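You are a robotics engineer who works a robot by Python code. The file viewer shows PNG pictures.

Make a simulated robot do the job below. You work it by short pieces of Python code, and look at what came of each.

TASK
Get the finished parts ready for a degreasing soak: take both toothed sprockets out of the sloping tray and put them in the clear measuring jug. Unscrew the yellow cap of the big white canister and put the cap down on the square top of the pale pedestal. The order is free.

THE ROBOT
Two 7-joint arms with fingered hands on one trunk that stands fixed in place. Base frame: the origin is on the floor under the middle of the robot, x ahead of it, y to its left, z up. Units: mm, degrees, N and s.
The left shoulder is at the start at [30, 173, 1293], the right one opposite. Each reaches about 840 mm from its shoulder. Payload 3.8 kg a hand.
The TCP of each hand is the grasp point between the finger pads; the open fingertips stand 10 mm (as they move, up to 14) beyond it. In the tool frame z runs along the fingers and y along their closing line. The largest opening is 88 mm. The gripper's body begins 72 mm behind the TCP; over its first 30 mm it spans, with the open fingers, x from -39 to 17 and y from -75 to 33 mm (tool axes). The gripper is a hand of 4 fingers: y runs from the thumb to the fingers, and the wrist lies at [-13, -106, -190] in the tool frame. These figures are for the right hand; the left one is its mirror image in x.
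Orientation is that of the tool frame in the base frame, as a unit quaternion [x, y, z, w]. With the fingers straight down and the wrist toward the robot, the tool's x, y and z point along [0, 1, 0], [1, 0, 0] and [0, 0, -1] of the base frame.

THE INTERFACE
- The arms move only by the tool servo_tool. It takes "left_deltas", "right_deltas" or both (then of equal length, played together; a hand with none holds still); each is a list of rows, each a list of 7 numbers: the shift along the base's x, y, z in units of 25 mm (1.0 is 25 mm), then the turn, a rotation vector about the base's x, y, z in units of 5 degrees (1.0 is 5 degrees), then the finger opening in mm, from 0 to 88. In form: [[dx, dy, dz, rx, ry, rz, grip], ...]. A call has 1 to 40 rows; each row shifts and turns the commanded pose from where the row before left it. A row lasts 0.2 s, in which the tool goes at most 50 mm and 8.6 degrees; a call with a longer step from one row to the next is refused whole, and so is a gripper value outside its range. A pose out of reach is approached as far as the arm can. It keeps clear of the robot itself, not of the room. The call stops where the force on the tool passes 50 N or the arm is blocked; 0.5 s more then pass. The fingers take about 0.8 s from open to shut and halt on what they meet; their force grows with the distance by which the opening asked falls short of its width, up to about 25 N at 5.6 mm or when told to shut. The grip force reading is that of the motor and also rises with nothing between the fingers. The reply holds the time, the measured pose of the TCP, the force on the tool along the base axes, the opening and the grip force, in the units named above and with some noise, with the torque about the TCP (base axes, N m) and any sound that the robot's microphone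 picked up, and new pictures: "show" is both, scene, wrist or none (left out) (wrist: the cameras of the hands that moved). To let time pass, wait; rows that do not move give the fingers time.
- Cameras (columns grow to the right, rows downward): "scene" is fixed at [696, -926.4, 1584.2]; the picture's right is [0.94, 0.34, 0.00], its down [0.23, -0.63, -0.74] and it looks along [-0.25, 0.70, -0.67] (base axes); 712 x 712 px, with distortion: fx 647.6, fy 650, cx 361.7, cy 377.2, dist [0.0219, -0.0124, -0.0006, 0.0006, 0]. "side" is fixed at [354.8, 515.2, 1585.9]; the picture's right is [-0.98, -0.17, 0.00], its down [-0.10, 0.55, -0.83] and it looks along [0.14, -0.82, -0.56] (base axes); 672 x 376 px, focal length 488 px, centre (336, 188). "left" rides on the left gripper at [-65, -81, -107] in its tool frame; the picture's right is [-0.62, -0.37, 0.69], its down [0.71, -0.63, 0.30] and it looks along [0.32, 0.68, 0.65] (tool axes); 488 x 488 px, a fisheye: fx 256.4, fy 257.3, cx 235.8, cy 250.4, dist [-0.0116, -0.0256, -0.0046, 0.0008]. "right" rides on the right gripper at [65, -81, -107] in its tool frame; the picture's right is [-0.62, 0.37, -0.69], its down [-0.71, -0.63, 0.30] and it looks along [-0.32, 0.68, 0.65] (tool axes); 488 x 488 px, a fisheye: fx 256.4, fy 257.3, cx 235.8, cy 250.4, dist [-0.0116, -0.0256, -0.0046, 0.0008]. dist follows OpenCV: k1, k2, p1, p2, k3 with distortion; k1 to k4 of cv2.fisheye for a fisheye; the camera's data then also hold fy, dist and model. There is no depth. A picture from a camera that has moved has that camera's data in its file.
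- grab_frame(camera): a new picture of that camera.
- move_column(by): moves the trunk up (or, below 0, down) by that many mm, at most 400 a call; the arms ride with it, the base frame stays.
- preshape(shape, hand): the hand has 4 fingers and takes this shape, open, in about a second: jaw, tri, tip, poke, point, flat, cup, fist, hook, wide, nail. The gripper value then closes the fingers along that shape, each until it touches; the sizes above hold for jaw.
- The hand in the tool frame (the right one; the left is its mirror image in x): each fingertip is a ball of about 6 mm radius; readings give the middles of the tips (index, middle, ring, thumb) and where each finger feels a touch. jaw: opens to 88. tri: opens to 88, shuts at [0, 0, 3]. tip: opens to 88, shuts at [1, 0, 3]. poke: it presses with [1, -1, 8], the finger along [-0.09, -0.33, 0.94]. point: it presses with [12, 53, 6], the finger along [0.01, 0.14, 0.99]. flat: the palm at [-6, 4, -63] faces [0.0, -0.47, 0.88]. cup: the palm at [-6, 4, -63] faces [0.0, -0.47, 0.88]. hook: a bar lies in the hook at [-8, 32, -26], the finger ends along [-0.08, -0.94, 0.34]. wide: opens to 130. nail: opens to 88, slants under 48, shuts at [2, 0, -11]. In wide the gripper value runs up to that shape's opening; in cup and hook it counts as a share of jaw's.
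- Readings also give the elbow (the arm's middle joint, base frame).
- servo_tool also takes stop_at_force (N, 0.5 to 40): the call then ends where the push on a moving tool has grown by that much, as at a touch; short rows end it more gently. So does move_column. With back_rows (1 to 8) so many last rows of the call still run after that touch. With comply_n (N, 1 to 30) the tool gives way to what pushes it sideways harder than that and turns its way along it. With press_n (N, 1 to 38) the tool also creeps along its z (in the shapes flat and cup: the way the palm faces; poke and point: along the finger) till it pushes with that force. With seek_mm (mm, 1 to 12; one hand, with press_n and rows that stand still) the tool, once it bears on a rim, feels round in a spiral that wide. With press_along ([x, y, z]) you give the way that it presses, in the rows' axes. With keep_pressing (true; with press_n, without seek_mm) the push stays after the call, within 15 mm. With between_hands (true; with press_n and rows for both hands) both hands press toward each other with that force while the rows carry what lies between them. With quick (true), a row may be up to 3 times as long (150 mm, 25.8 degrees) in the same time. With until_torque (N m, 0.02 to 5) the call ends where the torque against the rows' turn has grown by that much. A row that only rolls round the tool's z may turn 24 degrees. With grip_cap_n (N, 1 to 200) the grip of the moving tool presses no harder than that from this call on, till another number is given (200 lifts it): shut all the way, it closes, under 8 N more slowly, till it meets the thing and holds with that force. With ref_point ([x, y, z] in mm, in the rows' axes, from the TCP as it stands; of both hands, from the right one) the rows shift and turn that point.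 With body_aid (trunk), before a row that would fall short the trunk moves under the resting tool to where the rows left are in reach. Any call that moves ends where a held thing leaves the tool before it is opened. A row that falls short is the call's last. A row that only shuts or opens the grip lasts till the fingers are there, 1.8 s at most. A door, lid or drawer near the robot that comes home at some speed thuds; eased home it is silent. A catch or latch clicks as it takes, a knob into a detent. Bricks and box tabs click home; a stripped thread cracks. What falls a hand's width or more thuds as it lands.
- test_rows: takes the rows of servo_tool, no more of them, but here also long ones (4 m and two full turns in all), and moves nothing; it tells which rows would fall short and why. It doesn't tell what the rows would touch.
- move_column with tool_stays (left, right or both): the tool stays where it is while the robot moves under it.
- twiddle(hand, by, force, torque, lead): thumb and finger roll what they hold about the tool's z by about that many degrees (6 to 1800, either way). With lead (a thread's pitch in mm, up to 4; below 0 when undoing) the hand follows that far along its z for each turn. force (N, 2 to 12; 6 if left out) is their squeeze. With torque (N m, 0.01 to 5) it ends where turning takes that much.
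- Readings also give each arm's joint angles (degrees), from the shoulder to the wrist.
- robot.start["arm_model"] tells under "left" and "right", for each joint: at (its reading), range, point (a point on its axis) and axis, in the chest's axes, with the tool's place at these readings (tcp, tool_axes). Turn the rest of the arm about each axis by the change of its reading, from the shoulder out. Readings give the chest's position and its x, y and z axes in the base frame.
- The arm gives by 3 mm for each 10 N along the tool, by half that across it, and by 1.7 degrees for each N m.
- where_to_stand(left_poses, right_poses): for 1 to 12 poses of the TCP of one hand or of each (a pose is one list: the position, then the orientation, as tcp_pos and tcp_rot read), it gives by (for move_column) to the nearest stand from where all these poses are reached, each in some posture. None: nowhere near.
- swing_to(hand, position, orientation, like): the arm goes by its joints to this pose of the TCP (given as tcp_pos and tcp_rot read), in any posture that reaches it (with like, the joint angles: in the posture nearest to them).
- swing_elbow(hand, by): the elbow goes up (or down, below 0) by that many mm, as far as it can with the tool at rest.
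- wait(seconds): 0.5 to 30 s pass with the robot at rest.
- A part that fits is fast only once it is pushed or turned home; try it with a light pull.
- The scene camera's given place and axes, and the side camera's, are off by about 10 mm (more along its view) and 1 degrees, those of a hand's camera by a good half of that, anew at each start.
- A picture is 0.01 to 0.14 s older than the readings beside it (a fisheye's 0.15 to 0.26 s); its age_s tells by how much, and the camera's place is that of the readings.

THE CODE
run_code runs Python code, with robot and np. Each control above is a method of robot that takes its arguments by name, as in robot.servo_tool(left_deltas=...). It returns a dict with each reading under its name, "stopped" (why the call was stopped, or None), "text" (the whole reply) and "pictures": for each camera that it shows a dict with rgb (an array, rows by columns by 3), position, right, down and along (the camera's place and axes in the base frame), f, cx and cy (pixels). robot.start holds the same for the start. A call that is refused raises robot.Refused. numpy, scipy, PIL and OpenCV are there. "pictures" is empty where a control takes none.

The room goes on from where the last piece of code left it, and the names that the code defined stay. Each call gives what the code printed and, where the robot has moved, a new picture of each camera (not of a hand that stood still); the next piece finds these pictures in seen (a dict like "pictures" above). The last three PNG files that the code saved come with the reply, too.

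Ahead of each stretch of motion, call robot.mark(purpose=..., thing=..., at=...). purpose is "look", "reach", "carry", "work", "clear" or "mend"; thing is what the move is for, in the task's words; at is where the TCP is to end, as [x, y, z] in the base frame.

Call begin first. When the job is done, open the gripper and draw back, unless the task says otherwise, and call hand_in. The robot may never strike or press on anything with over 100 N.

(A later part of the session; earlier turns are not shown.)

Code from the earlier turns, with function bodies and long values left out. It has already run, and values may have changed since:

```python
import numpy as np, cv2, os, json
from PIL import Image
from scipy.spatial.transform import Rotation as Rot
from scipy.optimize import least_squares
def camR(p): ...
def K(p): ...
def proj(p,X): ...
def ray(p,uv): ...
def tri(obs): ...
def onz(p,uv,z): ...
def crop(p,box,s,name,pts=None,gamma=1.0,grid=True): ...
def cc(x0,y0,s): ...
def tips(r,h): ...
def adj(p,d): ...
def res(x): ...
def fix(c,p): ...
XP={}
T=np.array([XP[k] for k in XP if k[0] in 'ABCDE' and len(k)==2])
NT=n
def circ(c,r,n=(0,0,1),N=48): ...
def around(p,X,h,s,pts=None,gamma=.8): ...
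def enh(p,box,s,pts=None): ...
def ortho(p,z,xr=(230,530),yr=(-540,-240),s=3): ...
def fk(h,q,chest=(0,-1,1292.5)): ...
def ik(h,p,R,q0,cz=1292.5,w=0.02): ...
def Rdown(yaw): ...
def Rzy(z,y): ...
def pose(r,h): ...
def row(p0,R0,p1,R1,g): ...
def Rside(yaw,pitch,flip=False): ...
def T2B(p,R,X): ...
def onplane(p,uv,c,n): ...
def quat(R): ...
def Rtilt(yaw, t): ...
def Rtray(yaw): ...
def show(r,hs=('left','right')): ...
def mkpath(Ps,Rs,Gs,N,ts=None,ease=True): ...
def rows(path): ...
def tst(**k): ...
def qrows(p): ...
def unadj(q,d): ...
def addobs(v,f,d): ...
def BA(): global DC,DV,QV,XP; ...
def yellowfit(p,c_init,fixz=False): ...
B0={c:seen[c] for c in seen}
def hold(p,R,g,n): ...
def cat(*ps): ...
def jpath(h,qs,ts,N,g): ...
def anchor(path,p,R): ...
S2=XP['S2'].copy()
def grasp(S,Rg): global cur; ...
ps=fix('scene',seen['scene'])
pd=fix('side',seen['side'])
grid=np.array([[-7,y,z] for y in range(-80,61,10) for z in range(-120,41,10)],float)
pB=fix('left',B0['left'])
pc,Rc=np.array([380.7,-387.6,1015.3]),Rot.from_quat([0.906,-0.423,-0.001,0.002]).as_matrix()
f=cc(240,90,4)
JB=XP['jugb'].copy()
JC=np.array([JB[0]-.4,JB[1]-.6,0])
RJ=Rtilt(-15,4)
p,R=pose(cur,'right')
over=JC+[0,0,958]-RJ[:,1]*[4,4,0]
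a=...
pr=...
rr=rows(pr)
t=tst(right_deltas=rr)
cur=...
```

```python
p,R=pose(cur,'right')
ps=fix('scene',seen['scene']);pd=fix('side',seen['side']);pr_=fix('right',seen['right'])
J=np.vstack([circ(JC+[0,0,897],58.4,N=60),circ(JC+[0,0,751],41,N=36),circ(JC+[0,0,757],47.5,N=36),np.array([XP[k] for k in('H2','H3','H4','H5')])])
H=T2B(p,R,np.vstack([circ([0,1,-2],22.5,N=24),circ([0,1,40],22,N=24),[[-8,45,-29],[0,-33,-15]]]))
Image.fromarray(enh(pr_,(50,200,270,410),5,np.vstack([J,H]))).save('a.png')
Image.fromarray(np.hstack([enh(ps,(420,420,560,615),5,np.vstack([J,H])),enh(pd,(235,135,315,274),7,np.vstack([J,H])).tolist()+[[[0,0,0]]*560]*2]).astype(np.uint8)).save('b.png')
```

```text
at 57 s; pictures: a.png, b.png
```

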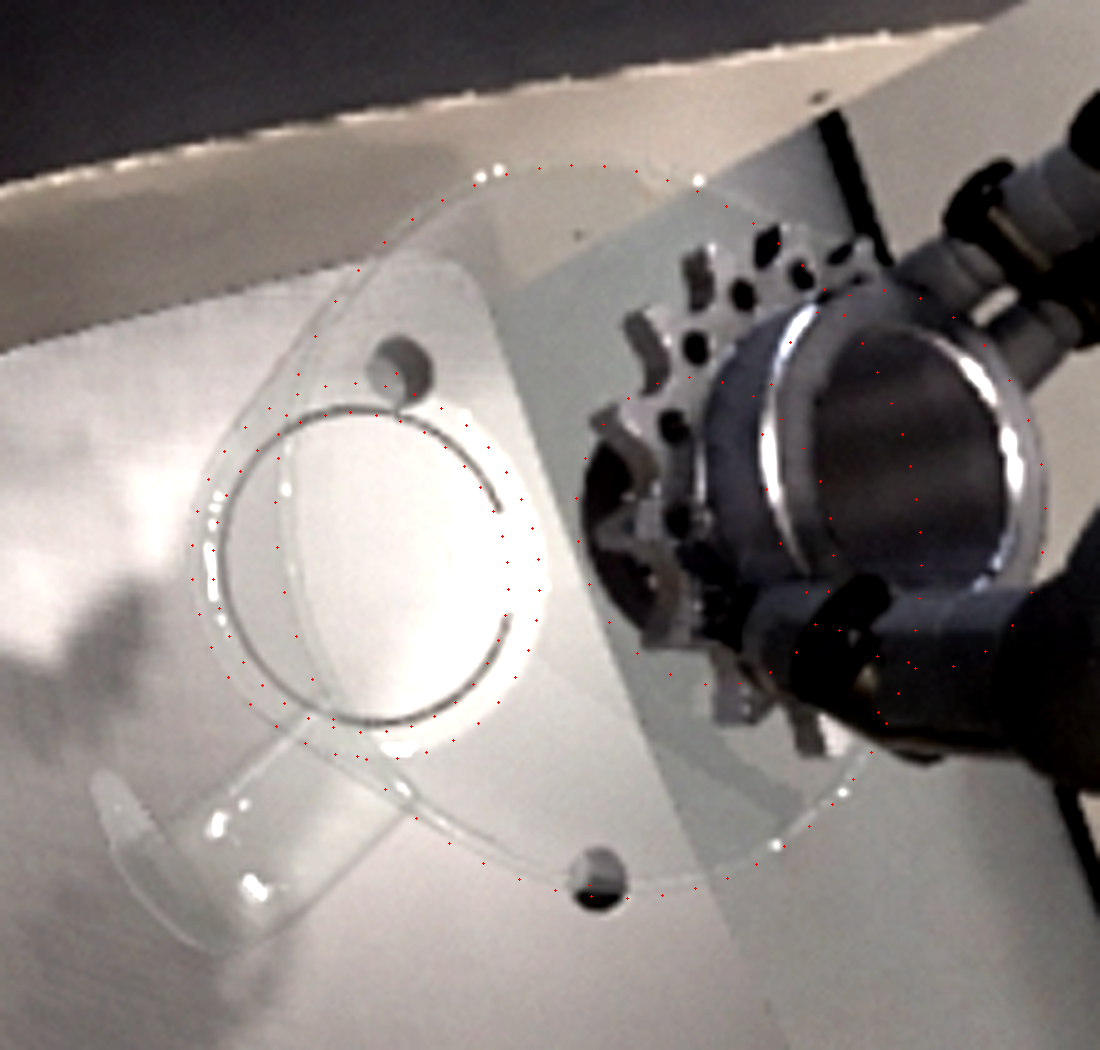

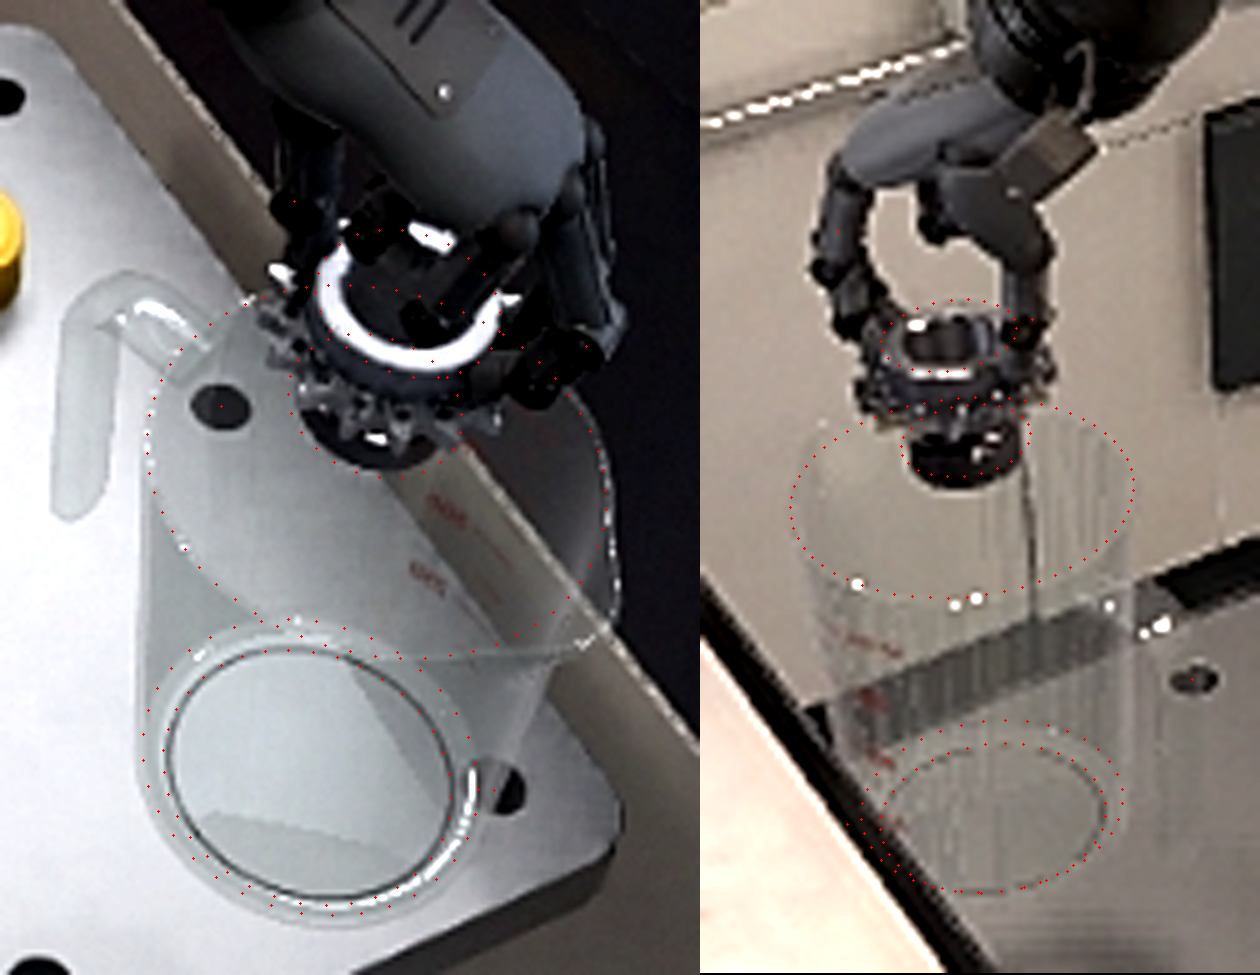

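```python
JT=np.array([668.4,-383.6,815.])
rr=rows(mkpath([p,[JT[0],JT[1],880]],[R,RJ],[0,0],5))
r=robot.servo_tool(right_deltas=rr);show(r,['right']);cur=r;print(r['right_elbow'])
p,R=pose(cur,'right')
if not r['stopped'] and np.linalg.norm((p-JT)[:2])<5:
    rr=rows(mkpath([p,[JT[0],JT[1],865],JT],[R,R,R],[0]*3,13,ts=[0,.23,1],ease=False))
    r=robot.servo_tool(right_deltas=rr,stop_at_force=2);print(r['text']);cur=r
p,R=pose(cur,'right')
ps=fix('scene',robot.grab_frame(camera='scene')['pictures']['scene']);pd=fix('side',robot.grab_frame(camera='side')['pictures']['side']);pr_=fix('right',robot.grab_frame(camera='right')['pictures']['right'])
Image.fromarray(np.hstack([crop(ps,(420,440,560,615),5,None,proj(ps,J),gamma=.7),crop(pd,(235,155,315,280),7,None,proj(pd,J),gamma=.7)])).save('b.png')
```

```text
rows 5 max step 24.9 0.1
t 58.2 stopped None
right [ 668.9 -382.9  878.4] yaw -15.3 z [-0.077  0.022 -0.997] F [-0.3, 0.8, -3.3] M [0.0, 0.02, 0.02] w 33.8 ff 24.8 q [16.8, 64.2, -9.5, 53.2, -13.3, 23.9, 1.9]
right_touch [[7.6, 23.5, 2.9], [-7.5, 23.0, 2.4], None, [-0.3, -21.3, 2.8]]
chest position [1.5, -0.7, 1142.4]
[322.2, -298.8, 1212.1]
rows 13 max step 5.3 0.0
time: 61.3
left_tcp_pos: [463.3, 312.4, 1147.4]
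left_tcp_rot: [0.212, 0.861, -0.115, 0.447]
left_ft_force: [-0.8, 0.3, -1.4]
left_moment: [0.0, -0.03, 0.01]
left_grip_width: 70.8
left_finger_force: 0.0
left_shape: jaw
left_fingertips: [[-6.3, 40.2, 3.2], [8.8, 40.5, 2.8], [23.4, 41.7, 0.4], [-0.2, -42.4, 2.7]]
left_joint angles: [58.8, -4.4, 39.0, 138.1, 5.1, -23.7, 45.9]
left_elbow: [49.7, 275.7, 1449.8]
right_tcp_pos: [666.9, -385.0, 815.3]
right_tcp_rot: [0.794, 0.606, -0.024, -0.033]
right_ft_force: [0.0, 0.0, -3.0]
right_moment: [-0.01, -0.02, -0.03]
right_grip_width: 33.7
right_finger_force: 24.6
right_shape: tri
right_fingertips: [[7.8, 24.8, 3.6], [-7.6, 26.2, 3.2], [-20.8, -3.9, -55.6], [0.0, -25.1, 2.4]]
right_touch: [[7.4, 22.5, 2.8], [-6.3, 24.7, 2.4], -, [-0.5, -21.0, 1.7]]
right_joint angles: [19.6, 72.4, -9.0, 48.1, -13.1, 20.4, 1.0]
right_elbow: [327.1, -300.2, 1166.1]
right joints allow a turn about the tool's z of: [50.0, -30.0]
trunk travel left (down, up): [-150.0, 440.0]
chest position: [1.7, -0.7, 1142.4]
chest axes: [[1.0, 0.0, -0.0006], [0.0, 1.0, 0.0002], [0.0006, -0.0002, 1.0]]
at 61 s; pictures: scene, right, side, b.png
```

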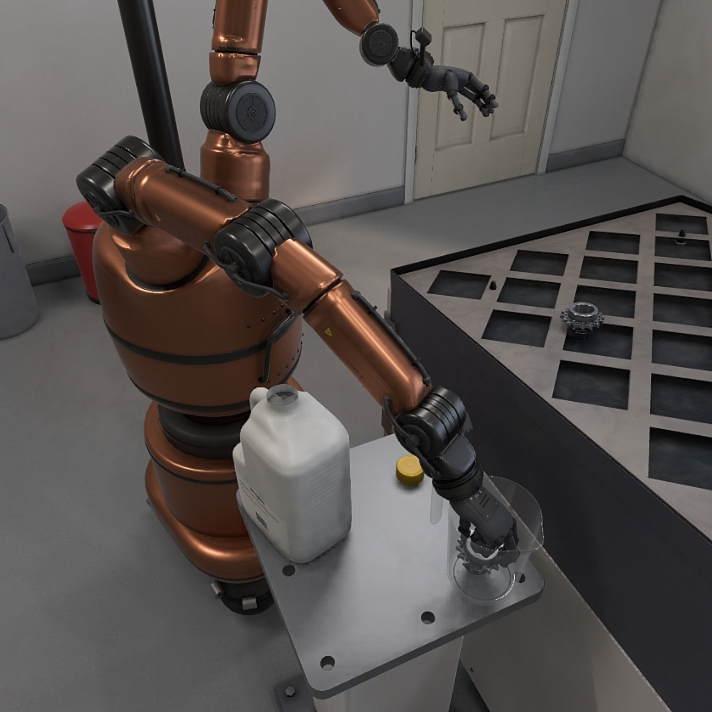

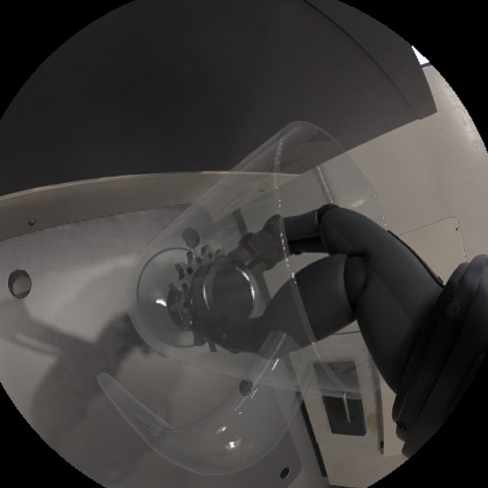

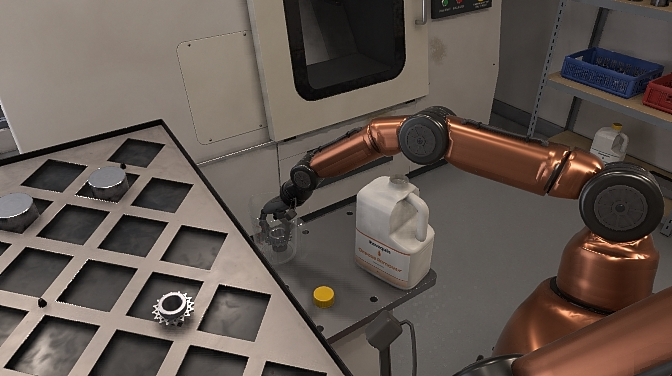

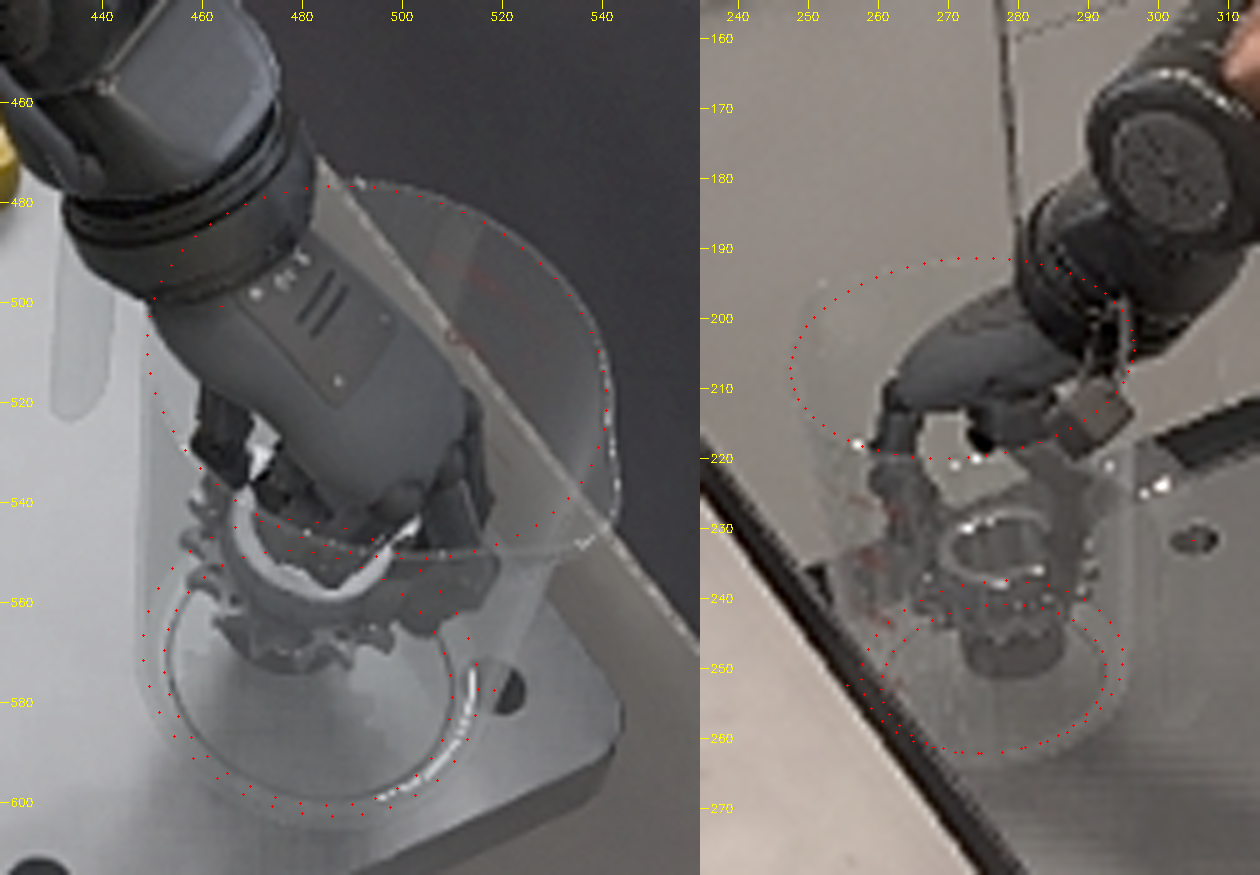

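```python
robot.mark(purpose='clear',thing='first toothed sprocket',at=[669,-384,930])
r=robot.servo_tool(right_deltas=[[.06,0,-.12,0,0,0,36],[0,0,0,0,0,0,43],[0,0,0,0,0,0,48]]);print(r['text']);cur=r
p,R=pose(cur,'right')
RS2=Rtray(8)
pr=mkpath([p,[669,-384,870],[669,-383,935],[676,-330,1010],[705,-120,1045],S2+NT*36],[R,R,R,Rtilt(-10,0),Rtray(3),RS2],[48,48,48,54,60,60],24,ts=[0,.14,.28,.45,.77,1],ease=False)
rr=rows(pr);t=tst(right_deltas=rr+[list(-NT*39/25)+[0,0,0,55]]);print(t)
```

```text
time: 62.5
left_tcp_pos: [462.9, 312.6, 1147.5]
left_tcp_rot: [0.212, 0.861, -0.115, 0.447]
left_ft_force: [0.0, 0.7, -0.8]
left_mean force: [-0.36, -0.24, -0.1]
left_moment: [0.03, 0.01, -0.03]
left_grip_width: 70.8
left_finger_force: 0.0
left_shape: jaw
left_fingertips: [[-6.3, 40.2, 3.2], [8.8, 40.5, 2.8], [23.4, 41.7, 0.4], [-0.2, -42.4, 2.7]]
left_joint angles: [58.8, -4.4, 39.0, 138.1, 5.1, -23.7, 45.9]
left_elbow: [49.7, 275.7, 1449.8]
right_tcp_pos: [668.7, -385.6, 813.2]
right_tcp_rot: [0.794, 0.606, -0.024, -0.032]
right_ft_force: [0.5, -0.7, -0.4]
right_mean force: [-0.25, -0.14, -0.12]
right_moment: [0.01, -0.03, 0.01]
right_grip_width: 49.0
right_finger_force: 0.1
right_shape: tri
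right_fingertips: [[7.5, 29.8, 3.7], [-7.9, 30.0, 3.2], [-21.3, -6.2, -47.6], [-0.2, -30.6, 3.1]]
right_joint angles: [19.7, 73.1, -8.8, 46.8, -13.1, 20.8, 0.9]
right_elbow: [331.0, -301.4, 1160.9]
right joints allow a turn about the tool's z of: [50.0, -30.0]
trunk travel left (down, up): [-150.0, 440.0]
chest position: [1.3, -0.5, 1142.4]
chest axes: [[1.0, 0.0, -0.0003], [0.0, 1.0, 0.0], [0.0003, 0.0, 1.0]]
rows 24 max step 31.4 1.9
every row is in reach
at 63 s; pictures: scene, right, side
```

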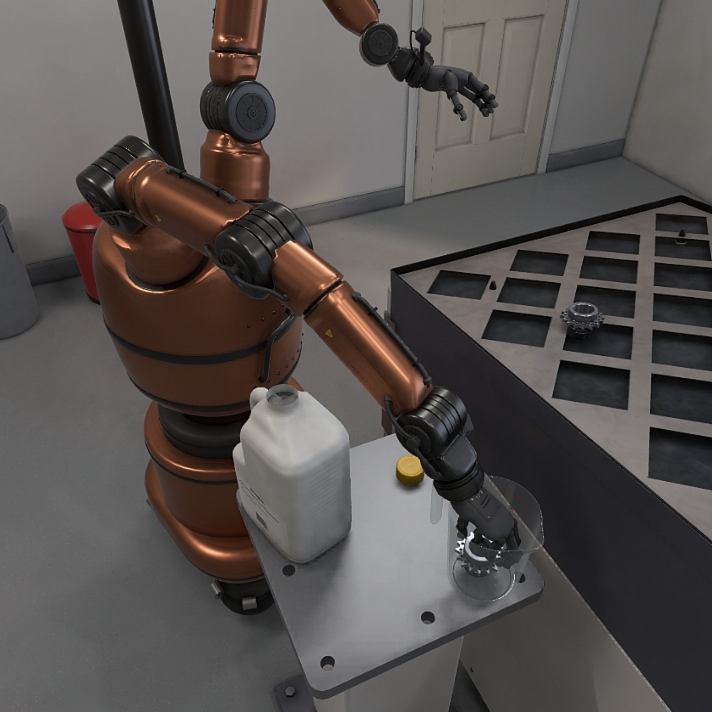

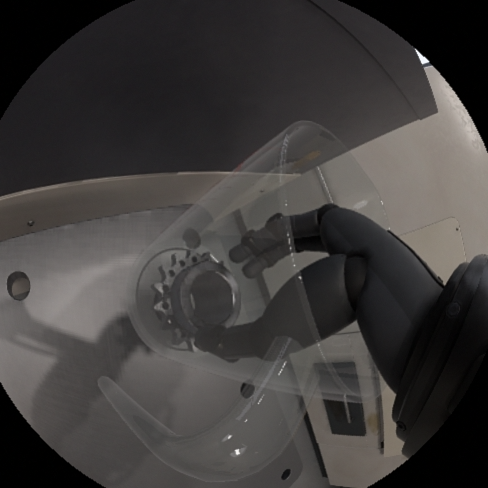

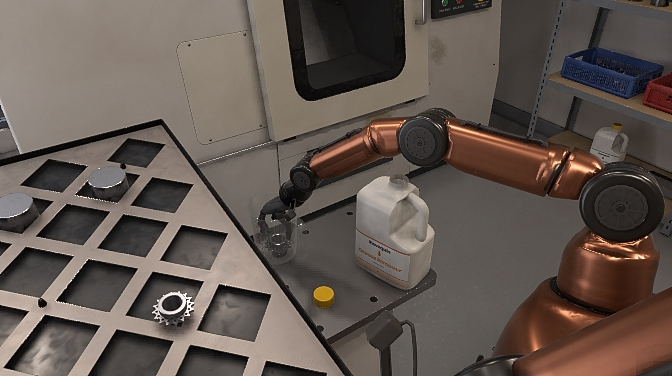

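```python
robot.mark(purpose='reach',thing='second toothed sprocket',at=[float(v) for v in S2-NT*2])
r=robot.servo_tool(right_deltas=rr);show(r,['right']);cur=r
p,R=pose(cur,'right')
ps=fix('scene',robot.grab_frame(camera='scene')['pictures']['scene']);pd=fix('side',robot.grab_frame(camera='side')['pictures']['side']);pr_=fix('right',robot.grab_frame(camera='right')['pictures']['right'])
Image.fromarray(np.hstack([crop(ps,(420,440,560,615),5,None,proj(ps,J),gamma=.7),crop(pd,(235,155,315,280),7,None,proj(pd,J),gamma=.7)])).save('b.png')
pts=np.vstack([circ(S2,22.5,NT,36),circ(S2-NT*12,34,NT,36),T,tips(cur,'right')])
crop(pr_,(130,220,280,370),6,'a.png',proj(pr_,pts),gamma=.8)
```

```text
t 67.7 stopped None
right [ 725.1    9.1 1001.9] yaw 8.5 z [ 0.087 -0.086 -0.993] F [-0.2, -0.3, -0.3] M [-0.02, 0.0, -0.04] w 60.7 ff 0.1 q [-23.8, 71.9, -19.5, 44.0, -20.0, 32.1, 19.5]
chest position [1.5, -0.2, 1142.4]
at 68 s; pictures: scene, right, side, b.png, a.png
```

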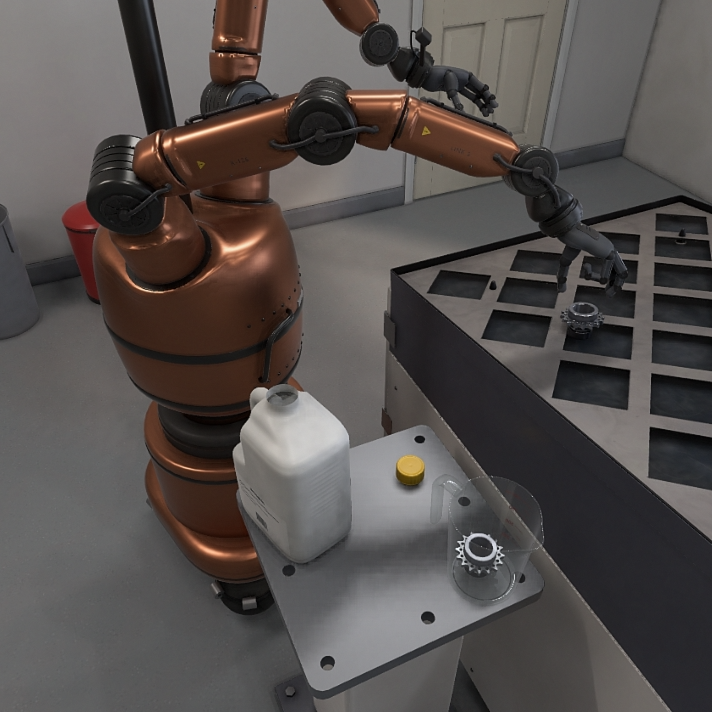

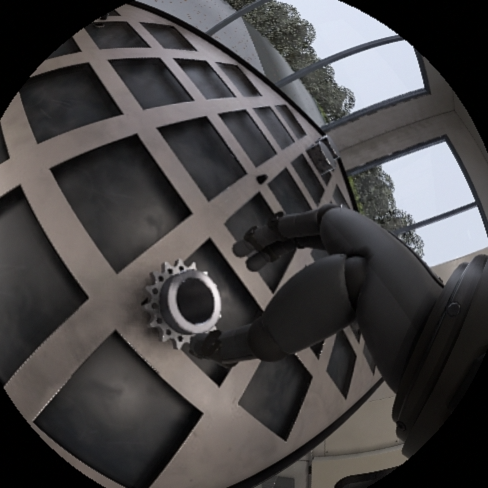

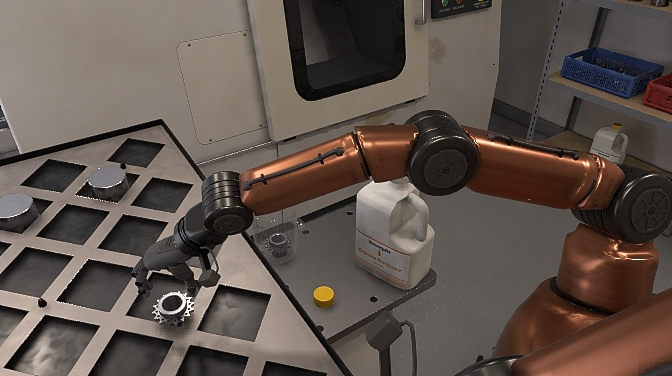

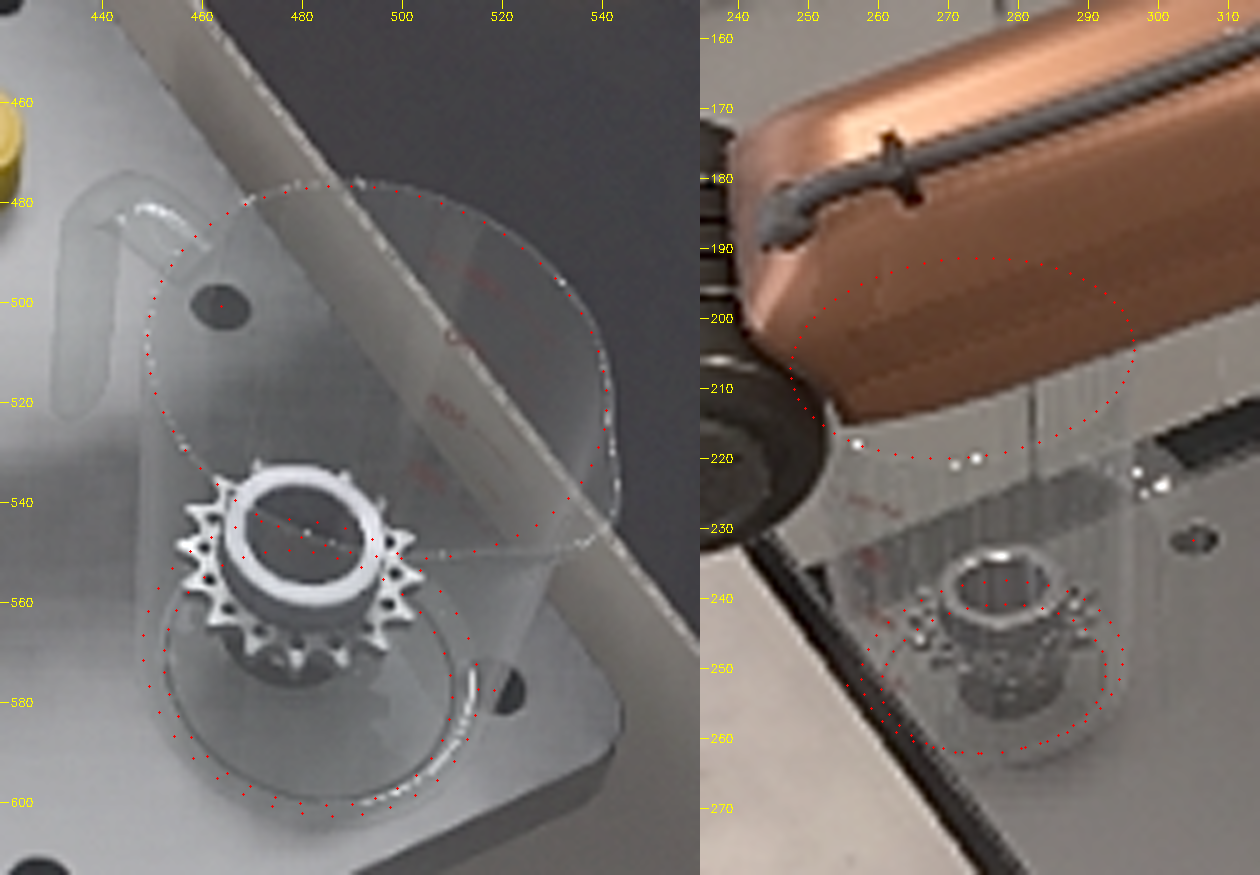

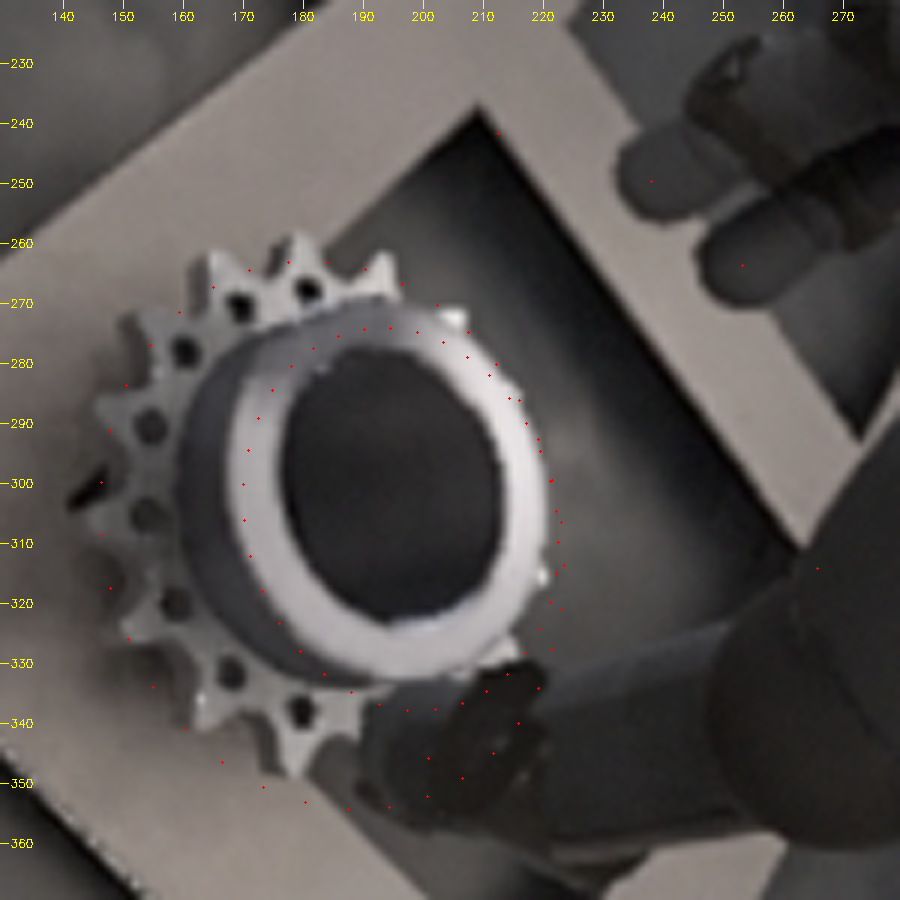

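```python
f=cc(130,220,6)
rimpx=[f(*q) for q in[(228,470),(245,385),(300,325),(380,301),(455,330),(520,400),(547,490),(535,585),(480,660),(400,679),(320,655),(255,580)]]
def fitc(x,cam,px,rad):
    c=proj(cam,circ(x,rad,NT,360));return [np.min(np.linalg.norm(c-np.array(u),axis=1)) for u in px]
a1=np.cross(NT,[0,1,0]);a1/=np.linalg.norm(a1);a2=np.cross(NT,a1)
s=least_squares(lambda x:fitc(S2+a1*x[0]+a2*x[1],pr_,np.array(rimpx)-[1.2,0],x[2]),[2,2,22.5]);S2h=S2+a1*s.x[0]+a2*s.x[1];print(s.x,S2h,np.round(s.fun,1))
# pose of the hand camera from the pocket corners
cor={'Bp':f(478,103),'Bx':f(803,546)}
for k,u in cor.items(): print(k,(onplane(pr_,np.array(u)-[1.2,0],XP[k],NT)-XP[k]).round(1))
TR=tips(cur,'right')
Image.fromarray(np.hstack([crop(ps,(540,235,640,345),7,None,proj(ps,np.vstack([TR,circ(S2,22.5,NT,24)])),gamma=.6),crop(pd,(120,225,220,335),7,None,proj(pd,np.vstack([TR,circ(S2,22.5,NT,24)])),gamma=.6)])).save('c.png')
```

```text
[-0.2976896  -3.92363987 22.39197699] [728.69599366   8.0049751  966.92675869] [0.3 0.3 0.5 0.2 0.2 0.5 0.2 0.2 0.2 0.7 0.2 0.4]
Bp [-1.4  5.1 -0.6]
Bx [-1.2  5.6 -0.6]
at 68 s; pictures: c.png
```

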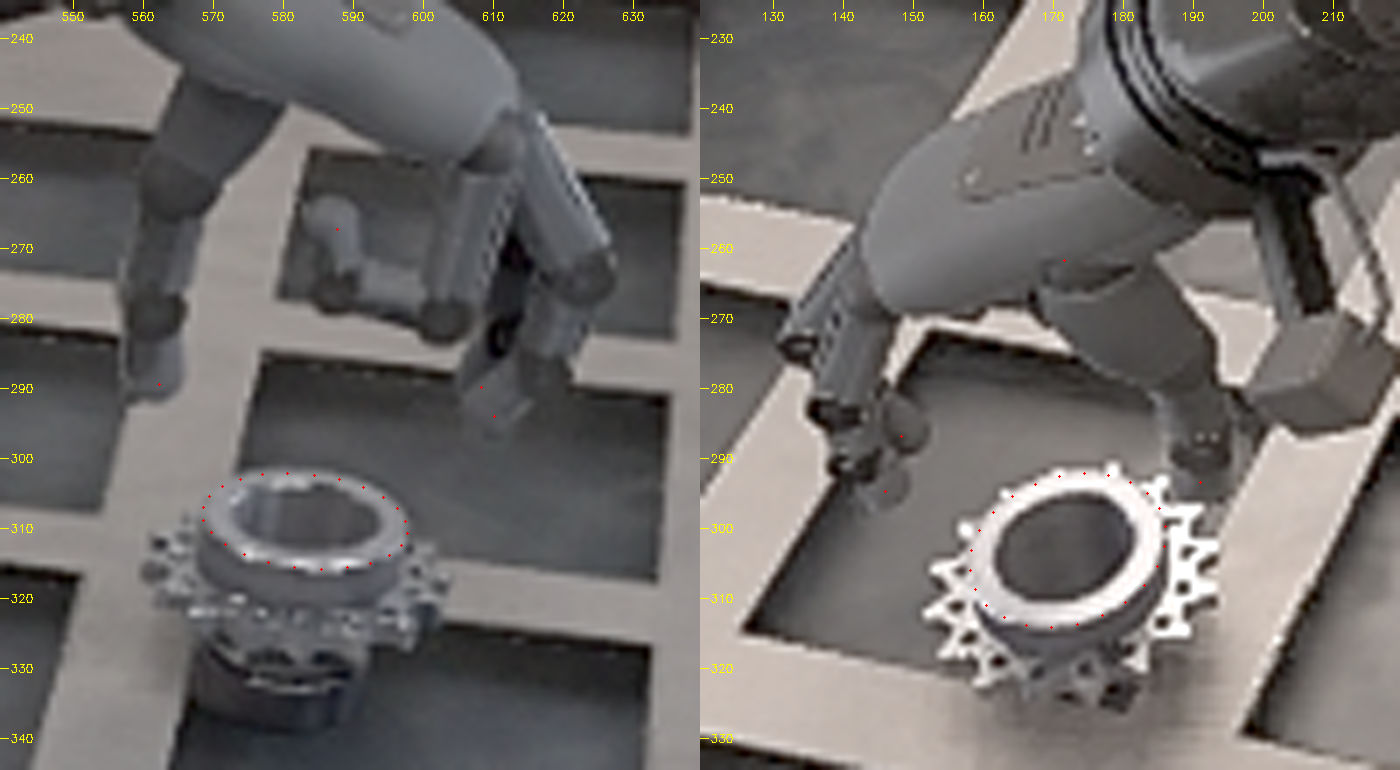

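```python
S2g=S2+[.2,3,-.5];Gp=S2g-NT*2.3
p,R=pose(cur,'right')
rr=rows(mkpath([p,Gp+NT*12,Gp],[R,RS2,RS2],[60,57,55],6,ts=[0,.55,1]))
r=robot.servo_tool(right_deltas=rr);show(r,['right']);cur=r
p,R=pose(r,'right');print('err',(R.T@(Gp-p)).round(1))
ps=fix('scene',robot.grab_frame(camera='scene')['pictures']['scene']);pd=fix('side',robot.grab_frame(camera='side')['pictures']['side']);pr_=fix('right',robot.grab_frame(camera='right')['pictures']['right'])
pts=np.vstack([circ(p+NT*2.3,22.5,NT,36),tips(cur,'right')])
crop(pr_,(150,220,300,370),6,'a.png',proj(pr_,pts),gamma=.7)
TR=tips(cur,'right')
Image.fromarray(np.hstack([crop(ps,(540,245,640,345),7,None,proj(ps,pts),gamma=.6),crop(pd,(120,240,220,340),7,None,proj(pd,pts),gamma=.6)])).save('c.png')
```

```text
rows 6 max step 10.6 0.1
t 69.2 stopped None
right [728.3   6.2 963.2] yaw 8.3 z [ 0.087 -0.086 -0.993] F [1.3, 0.0, -0.1] M [-0.01, 0.02, -0.01] w 57.1 ff 0.0 q [-22.3, 75.5, -20.0, 43.2, -20.1, 28.8, 20.4]
chest position [1.4, -0.4, 1142.4]
err [ 0.5  0.7 -1.3]
at 69 s; pictures: scene, right, side, a.png, c.png
```

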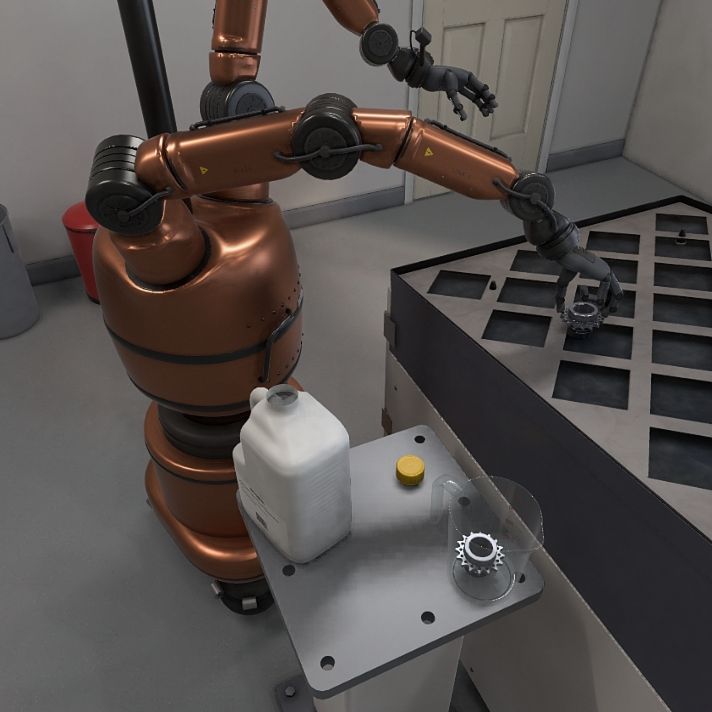

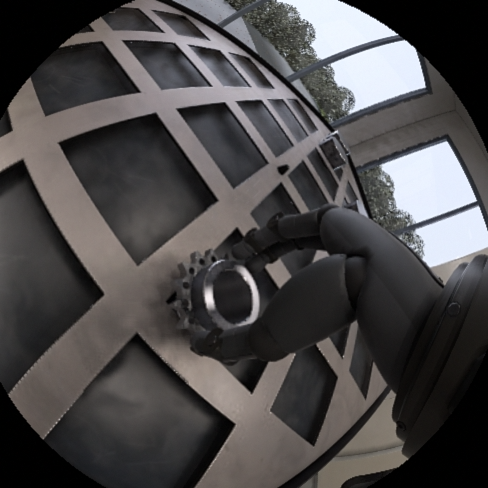

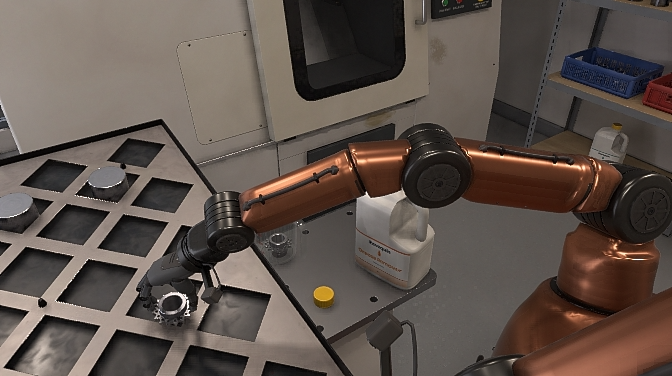

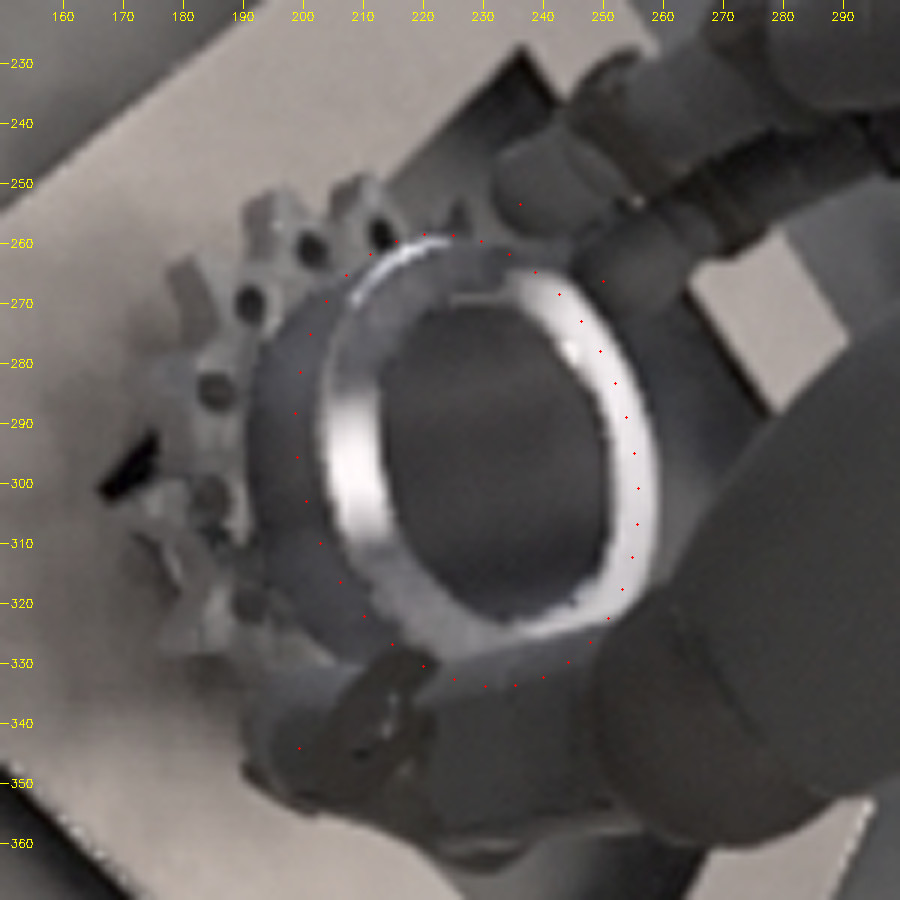

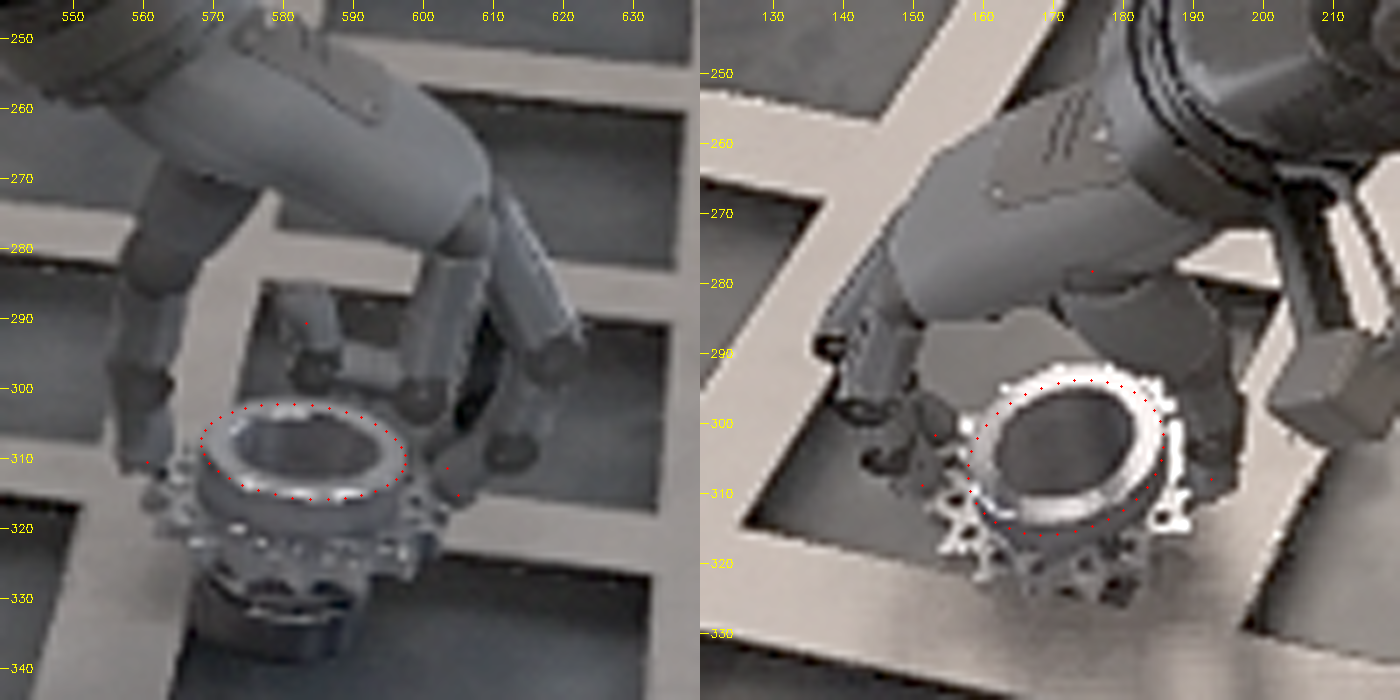

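```python
A1,rs=tri([(ps,cc(420,440,5)(305,536)),(pd,cc(235,155,7)(300,586))]);print('first sprocket top',A1.round(1),rs)
r=robot.servo_tool(right_deltas=[[0,0,.02,0,0,0,50],[0]*6+[44],[0]*6+[0]]);show(r,['right']);cur=r
p,R=pose(cur,'right')
RJ2=Rtilt(-15,1)
if 30<r['right_grip_width']<40 and r['right_finger_force']>20:
    over=np.array([669.5,-384,955])
    pr=mkpath([p,p+NT*30,[720,-25,1035],[690,-230,1035],over+[2,15,24],over],[R,R,R,Rtilt(-8,-2),RJ2,RJ2],[0]*6,24,ts=[0,.14,.28,.6,.89,1],ease=False)
    rr=rows(pr);t=tst(right_deltas=rr);print(t)
    if t.startswith('every'):
        robot.mark(purpose='carry',thing='second toothed sprocket (into the measuring jug)',at=[669,-383,840])
        r=robot.servo_tool(right_deltas=rr);show(r,['right']);cur=r
```

```text
first sprocket top [ 666.7 -378.3  802.4] [[-0.0, 0.0], [0.0, -0.0]]
t 70.7 stopped None
right [728.4   6.4 963.6] yaw 8.3 z [ 0.087 -0.086 -0.993] F [-0.2, 1.7, 0.4] M [-0.03, -0.02, -0.01] w 34.3 ff 25.3 q [-22.4, 75.5, -20.0, 43.2, -20.1, 28.9, 20.4]
right_touch [[6.1, 22.1, 3.4], [-6.3, 24.0, 2.7], None, [0.8, -21.5, 2.6]]
chest position [1.4, -0.3, 1142.4]
rows 24 max step 31.5 2.2
every row is in reach
t 76.1 stopped None
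right [ 669.8 -384.2  956.7] yaw -14.9 z [-0.013  0.    -1.   ] F [-0.3, 0.8, -2.0] M [0.0, -0.02, -0.02] w 33.9 ff 25.0 q [13.1, 54.0, -11.7, 61.0, -12.3, 23.0, 1.4]
right_touch [[5.9, 23.1, 3.3], [-7.0, 23.9, 3.0], None, [-1.1, -21.2, 2.2]]
chest position [1.5, -0.5, 1142.4]
at 76 s; pictures: scene, right, side
```

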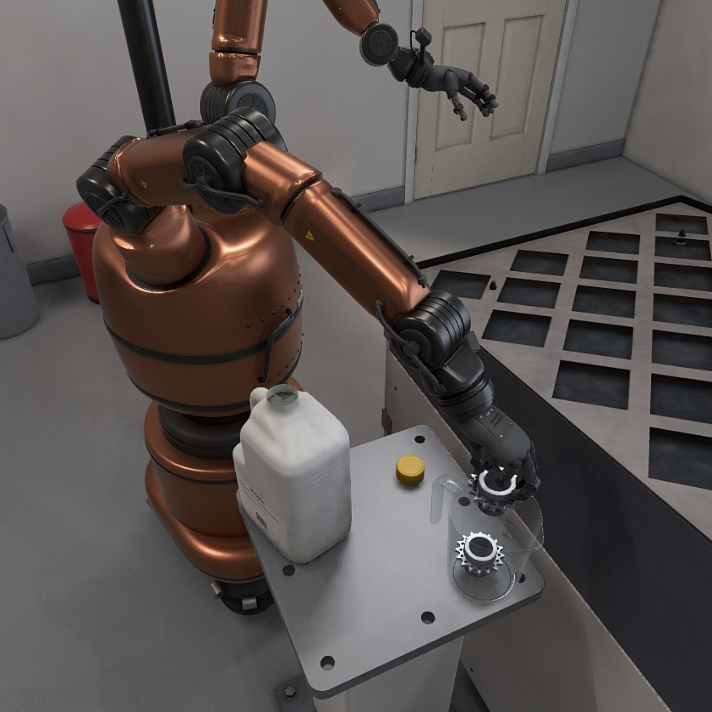

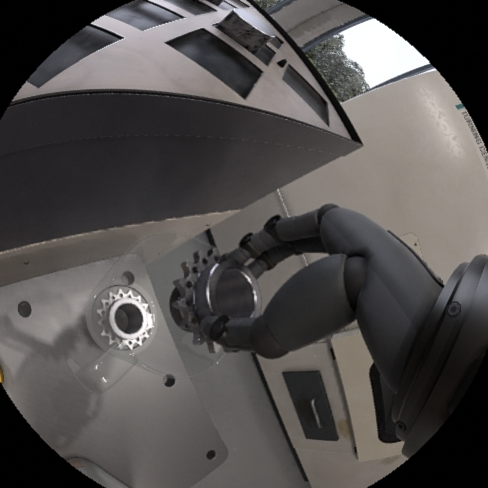

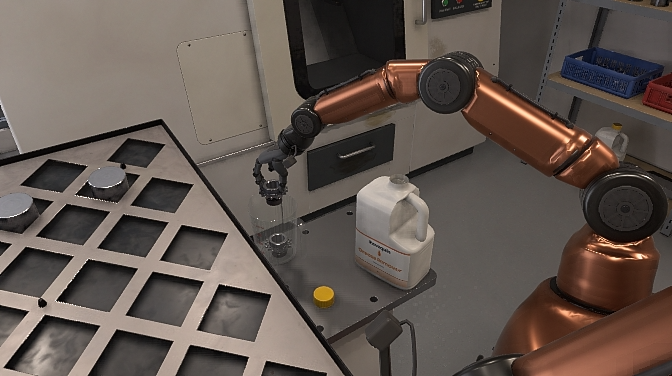

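```python
p,R=pose(cur,'right');JT=np.array([669.3,-381.5,836.])
rr=rows(mkpath([p,[JT[0],JT[1],866]],[R,RJ2],[0,0],6))
r=robot.servo_tool(right_deltas=rr);show(r,['right']);cur=r
p,R=pose(cur,'right')
if not r['stopped'] and np.linalg.norm((p-JT)[:2])<5:
    rr=rows(mkpath([p,[JT[0],JT[1],853],JT],[R,R,R],[0]*3,14,ts=[0,3/14,1],ease=False))
    r=robot.servo_tool(right_deltas=rr,stop_at_force=2);print(r['text']);cur=r
ps=fix('scene',robot.grab_frame(camera='scene')['pictures']['scene']);pd=fix('side',robot.grab_frame(camera='side')['pictures']['side'])
Image.fromarray(np.hstack([crop(ps,(420,440,560,615),5,None,proj(ps,J),gamma=.7),crop(pd,(235,155,315,280),7,None,proj(pd,J),gamma=.7)])).save('b.png')
```

```text
rows 6 max step 22.6 0.1
t 77.6 stopped None
right [ 667.9 -383.5  866.9] yaw -14.8 z [-0.016  0.008 -1.   ] F [1.1, -0.6, -2.5] M [0.0, 0.02, -0.03] w 34.1 ff 24.7 q [16.4, 63.5, -11.1, 58.6, -11.9, 15.5, 1.2]
right_touch [[4.6, 23.4, 2.5], [-6.9, 23.6, 3.1], None, [-1.0, -20.4, 2.0]]
chest position [1.6, -0.6, 1142.4]
rows 14 max step 5.5 0.0
time: 79.5
left_tcp_pos: [463.0, 312.6, 1147.4]
left_tcp_rot: [0.212, 0.861, -0.115, 0.447]
left_ft_force: [-0.2, -0.7, 0.2]
left_moment: [-0.03, 0.0, -0.02]
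left_grip_width: 70.8
left_finger_force: 0.2
left_shape: jaw
left_fingertips: [[-6.3, 40.2, 3.2], [8.8, 40.5, 2.8], [23.4, 41.7, 0.4], [-0.2, -42.4, 2.7]]
left_joint angles: [58.8, -4.4, 39.0, 138.1, 5.1, -23.7, 45.9]
left_elbow: [49.1, 274.1, 1451.1]
right_tcp_pos: [669.9, -380.0, 850.0]
right_tcp_rot: [0.792, 0.611, -0.005, -0.008]
right_ft_force: [-0.4, 0.0, -1.3]
right_moment: [0.0, -0.03, 0.05]
right_grip_width: 33.6
right_finger_force: 24.8
right_shape: tri
right_fingertips: [[7.3, 24.7, 3.3], [-7.8, 27.7, 3.3], [-21.2, -4.3, -54.9], [0.2, -23.6, 2.6]]
right_touch: [[4.3, 23.5, 3.4], [-7.4, 24.1, 3.1], -, [-0.8, -21.2, 2.1]]
right_joint angles: [16.8, 66.2, -11.2, 56.6, -11.8, 14.9, 1.3]
right_elbow: [323.5, -297.9, 1201.9]
right joints allow a turn about the tool's z of: [60.0, -40.0]
trunk travel left (down, up): [-149.0, 441.0]
chest position: [1.4, -0.6, 1142.4]
chest axes: [[1.0, 0.0, -0.0004], [0.0, 1.0, 0.0001], [0.0004, -0.0001, 1.0]]
stopped in row 7 (right hand): the force on the tool changed by as much as was asked; the commanded pose now lies on the row's line, as far along as the tool got
at 79 s; pictures: scene, right, side, b.png
```

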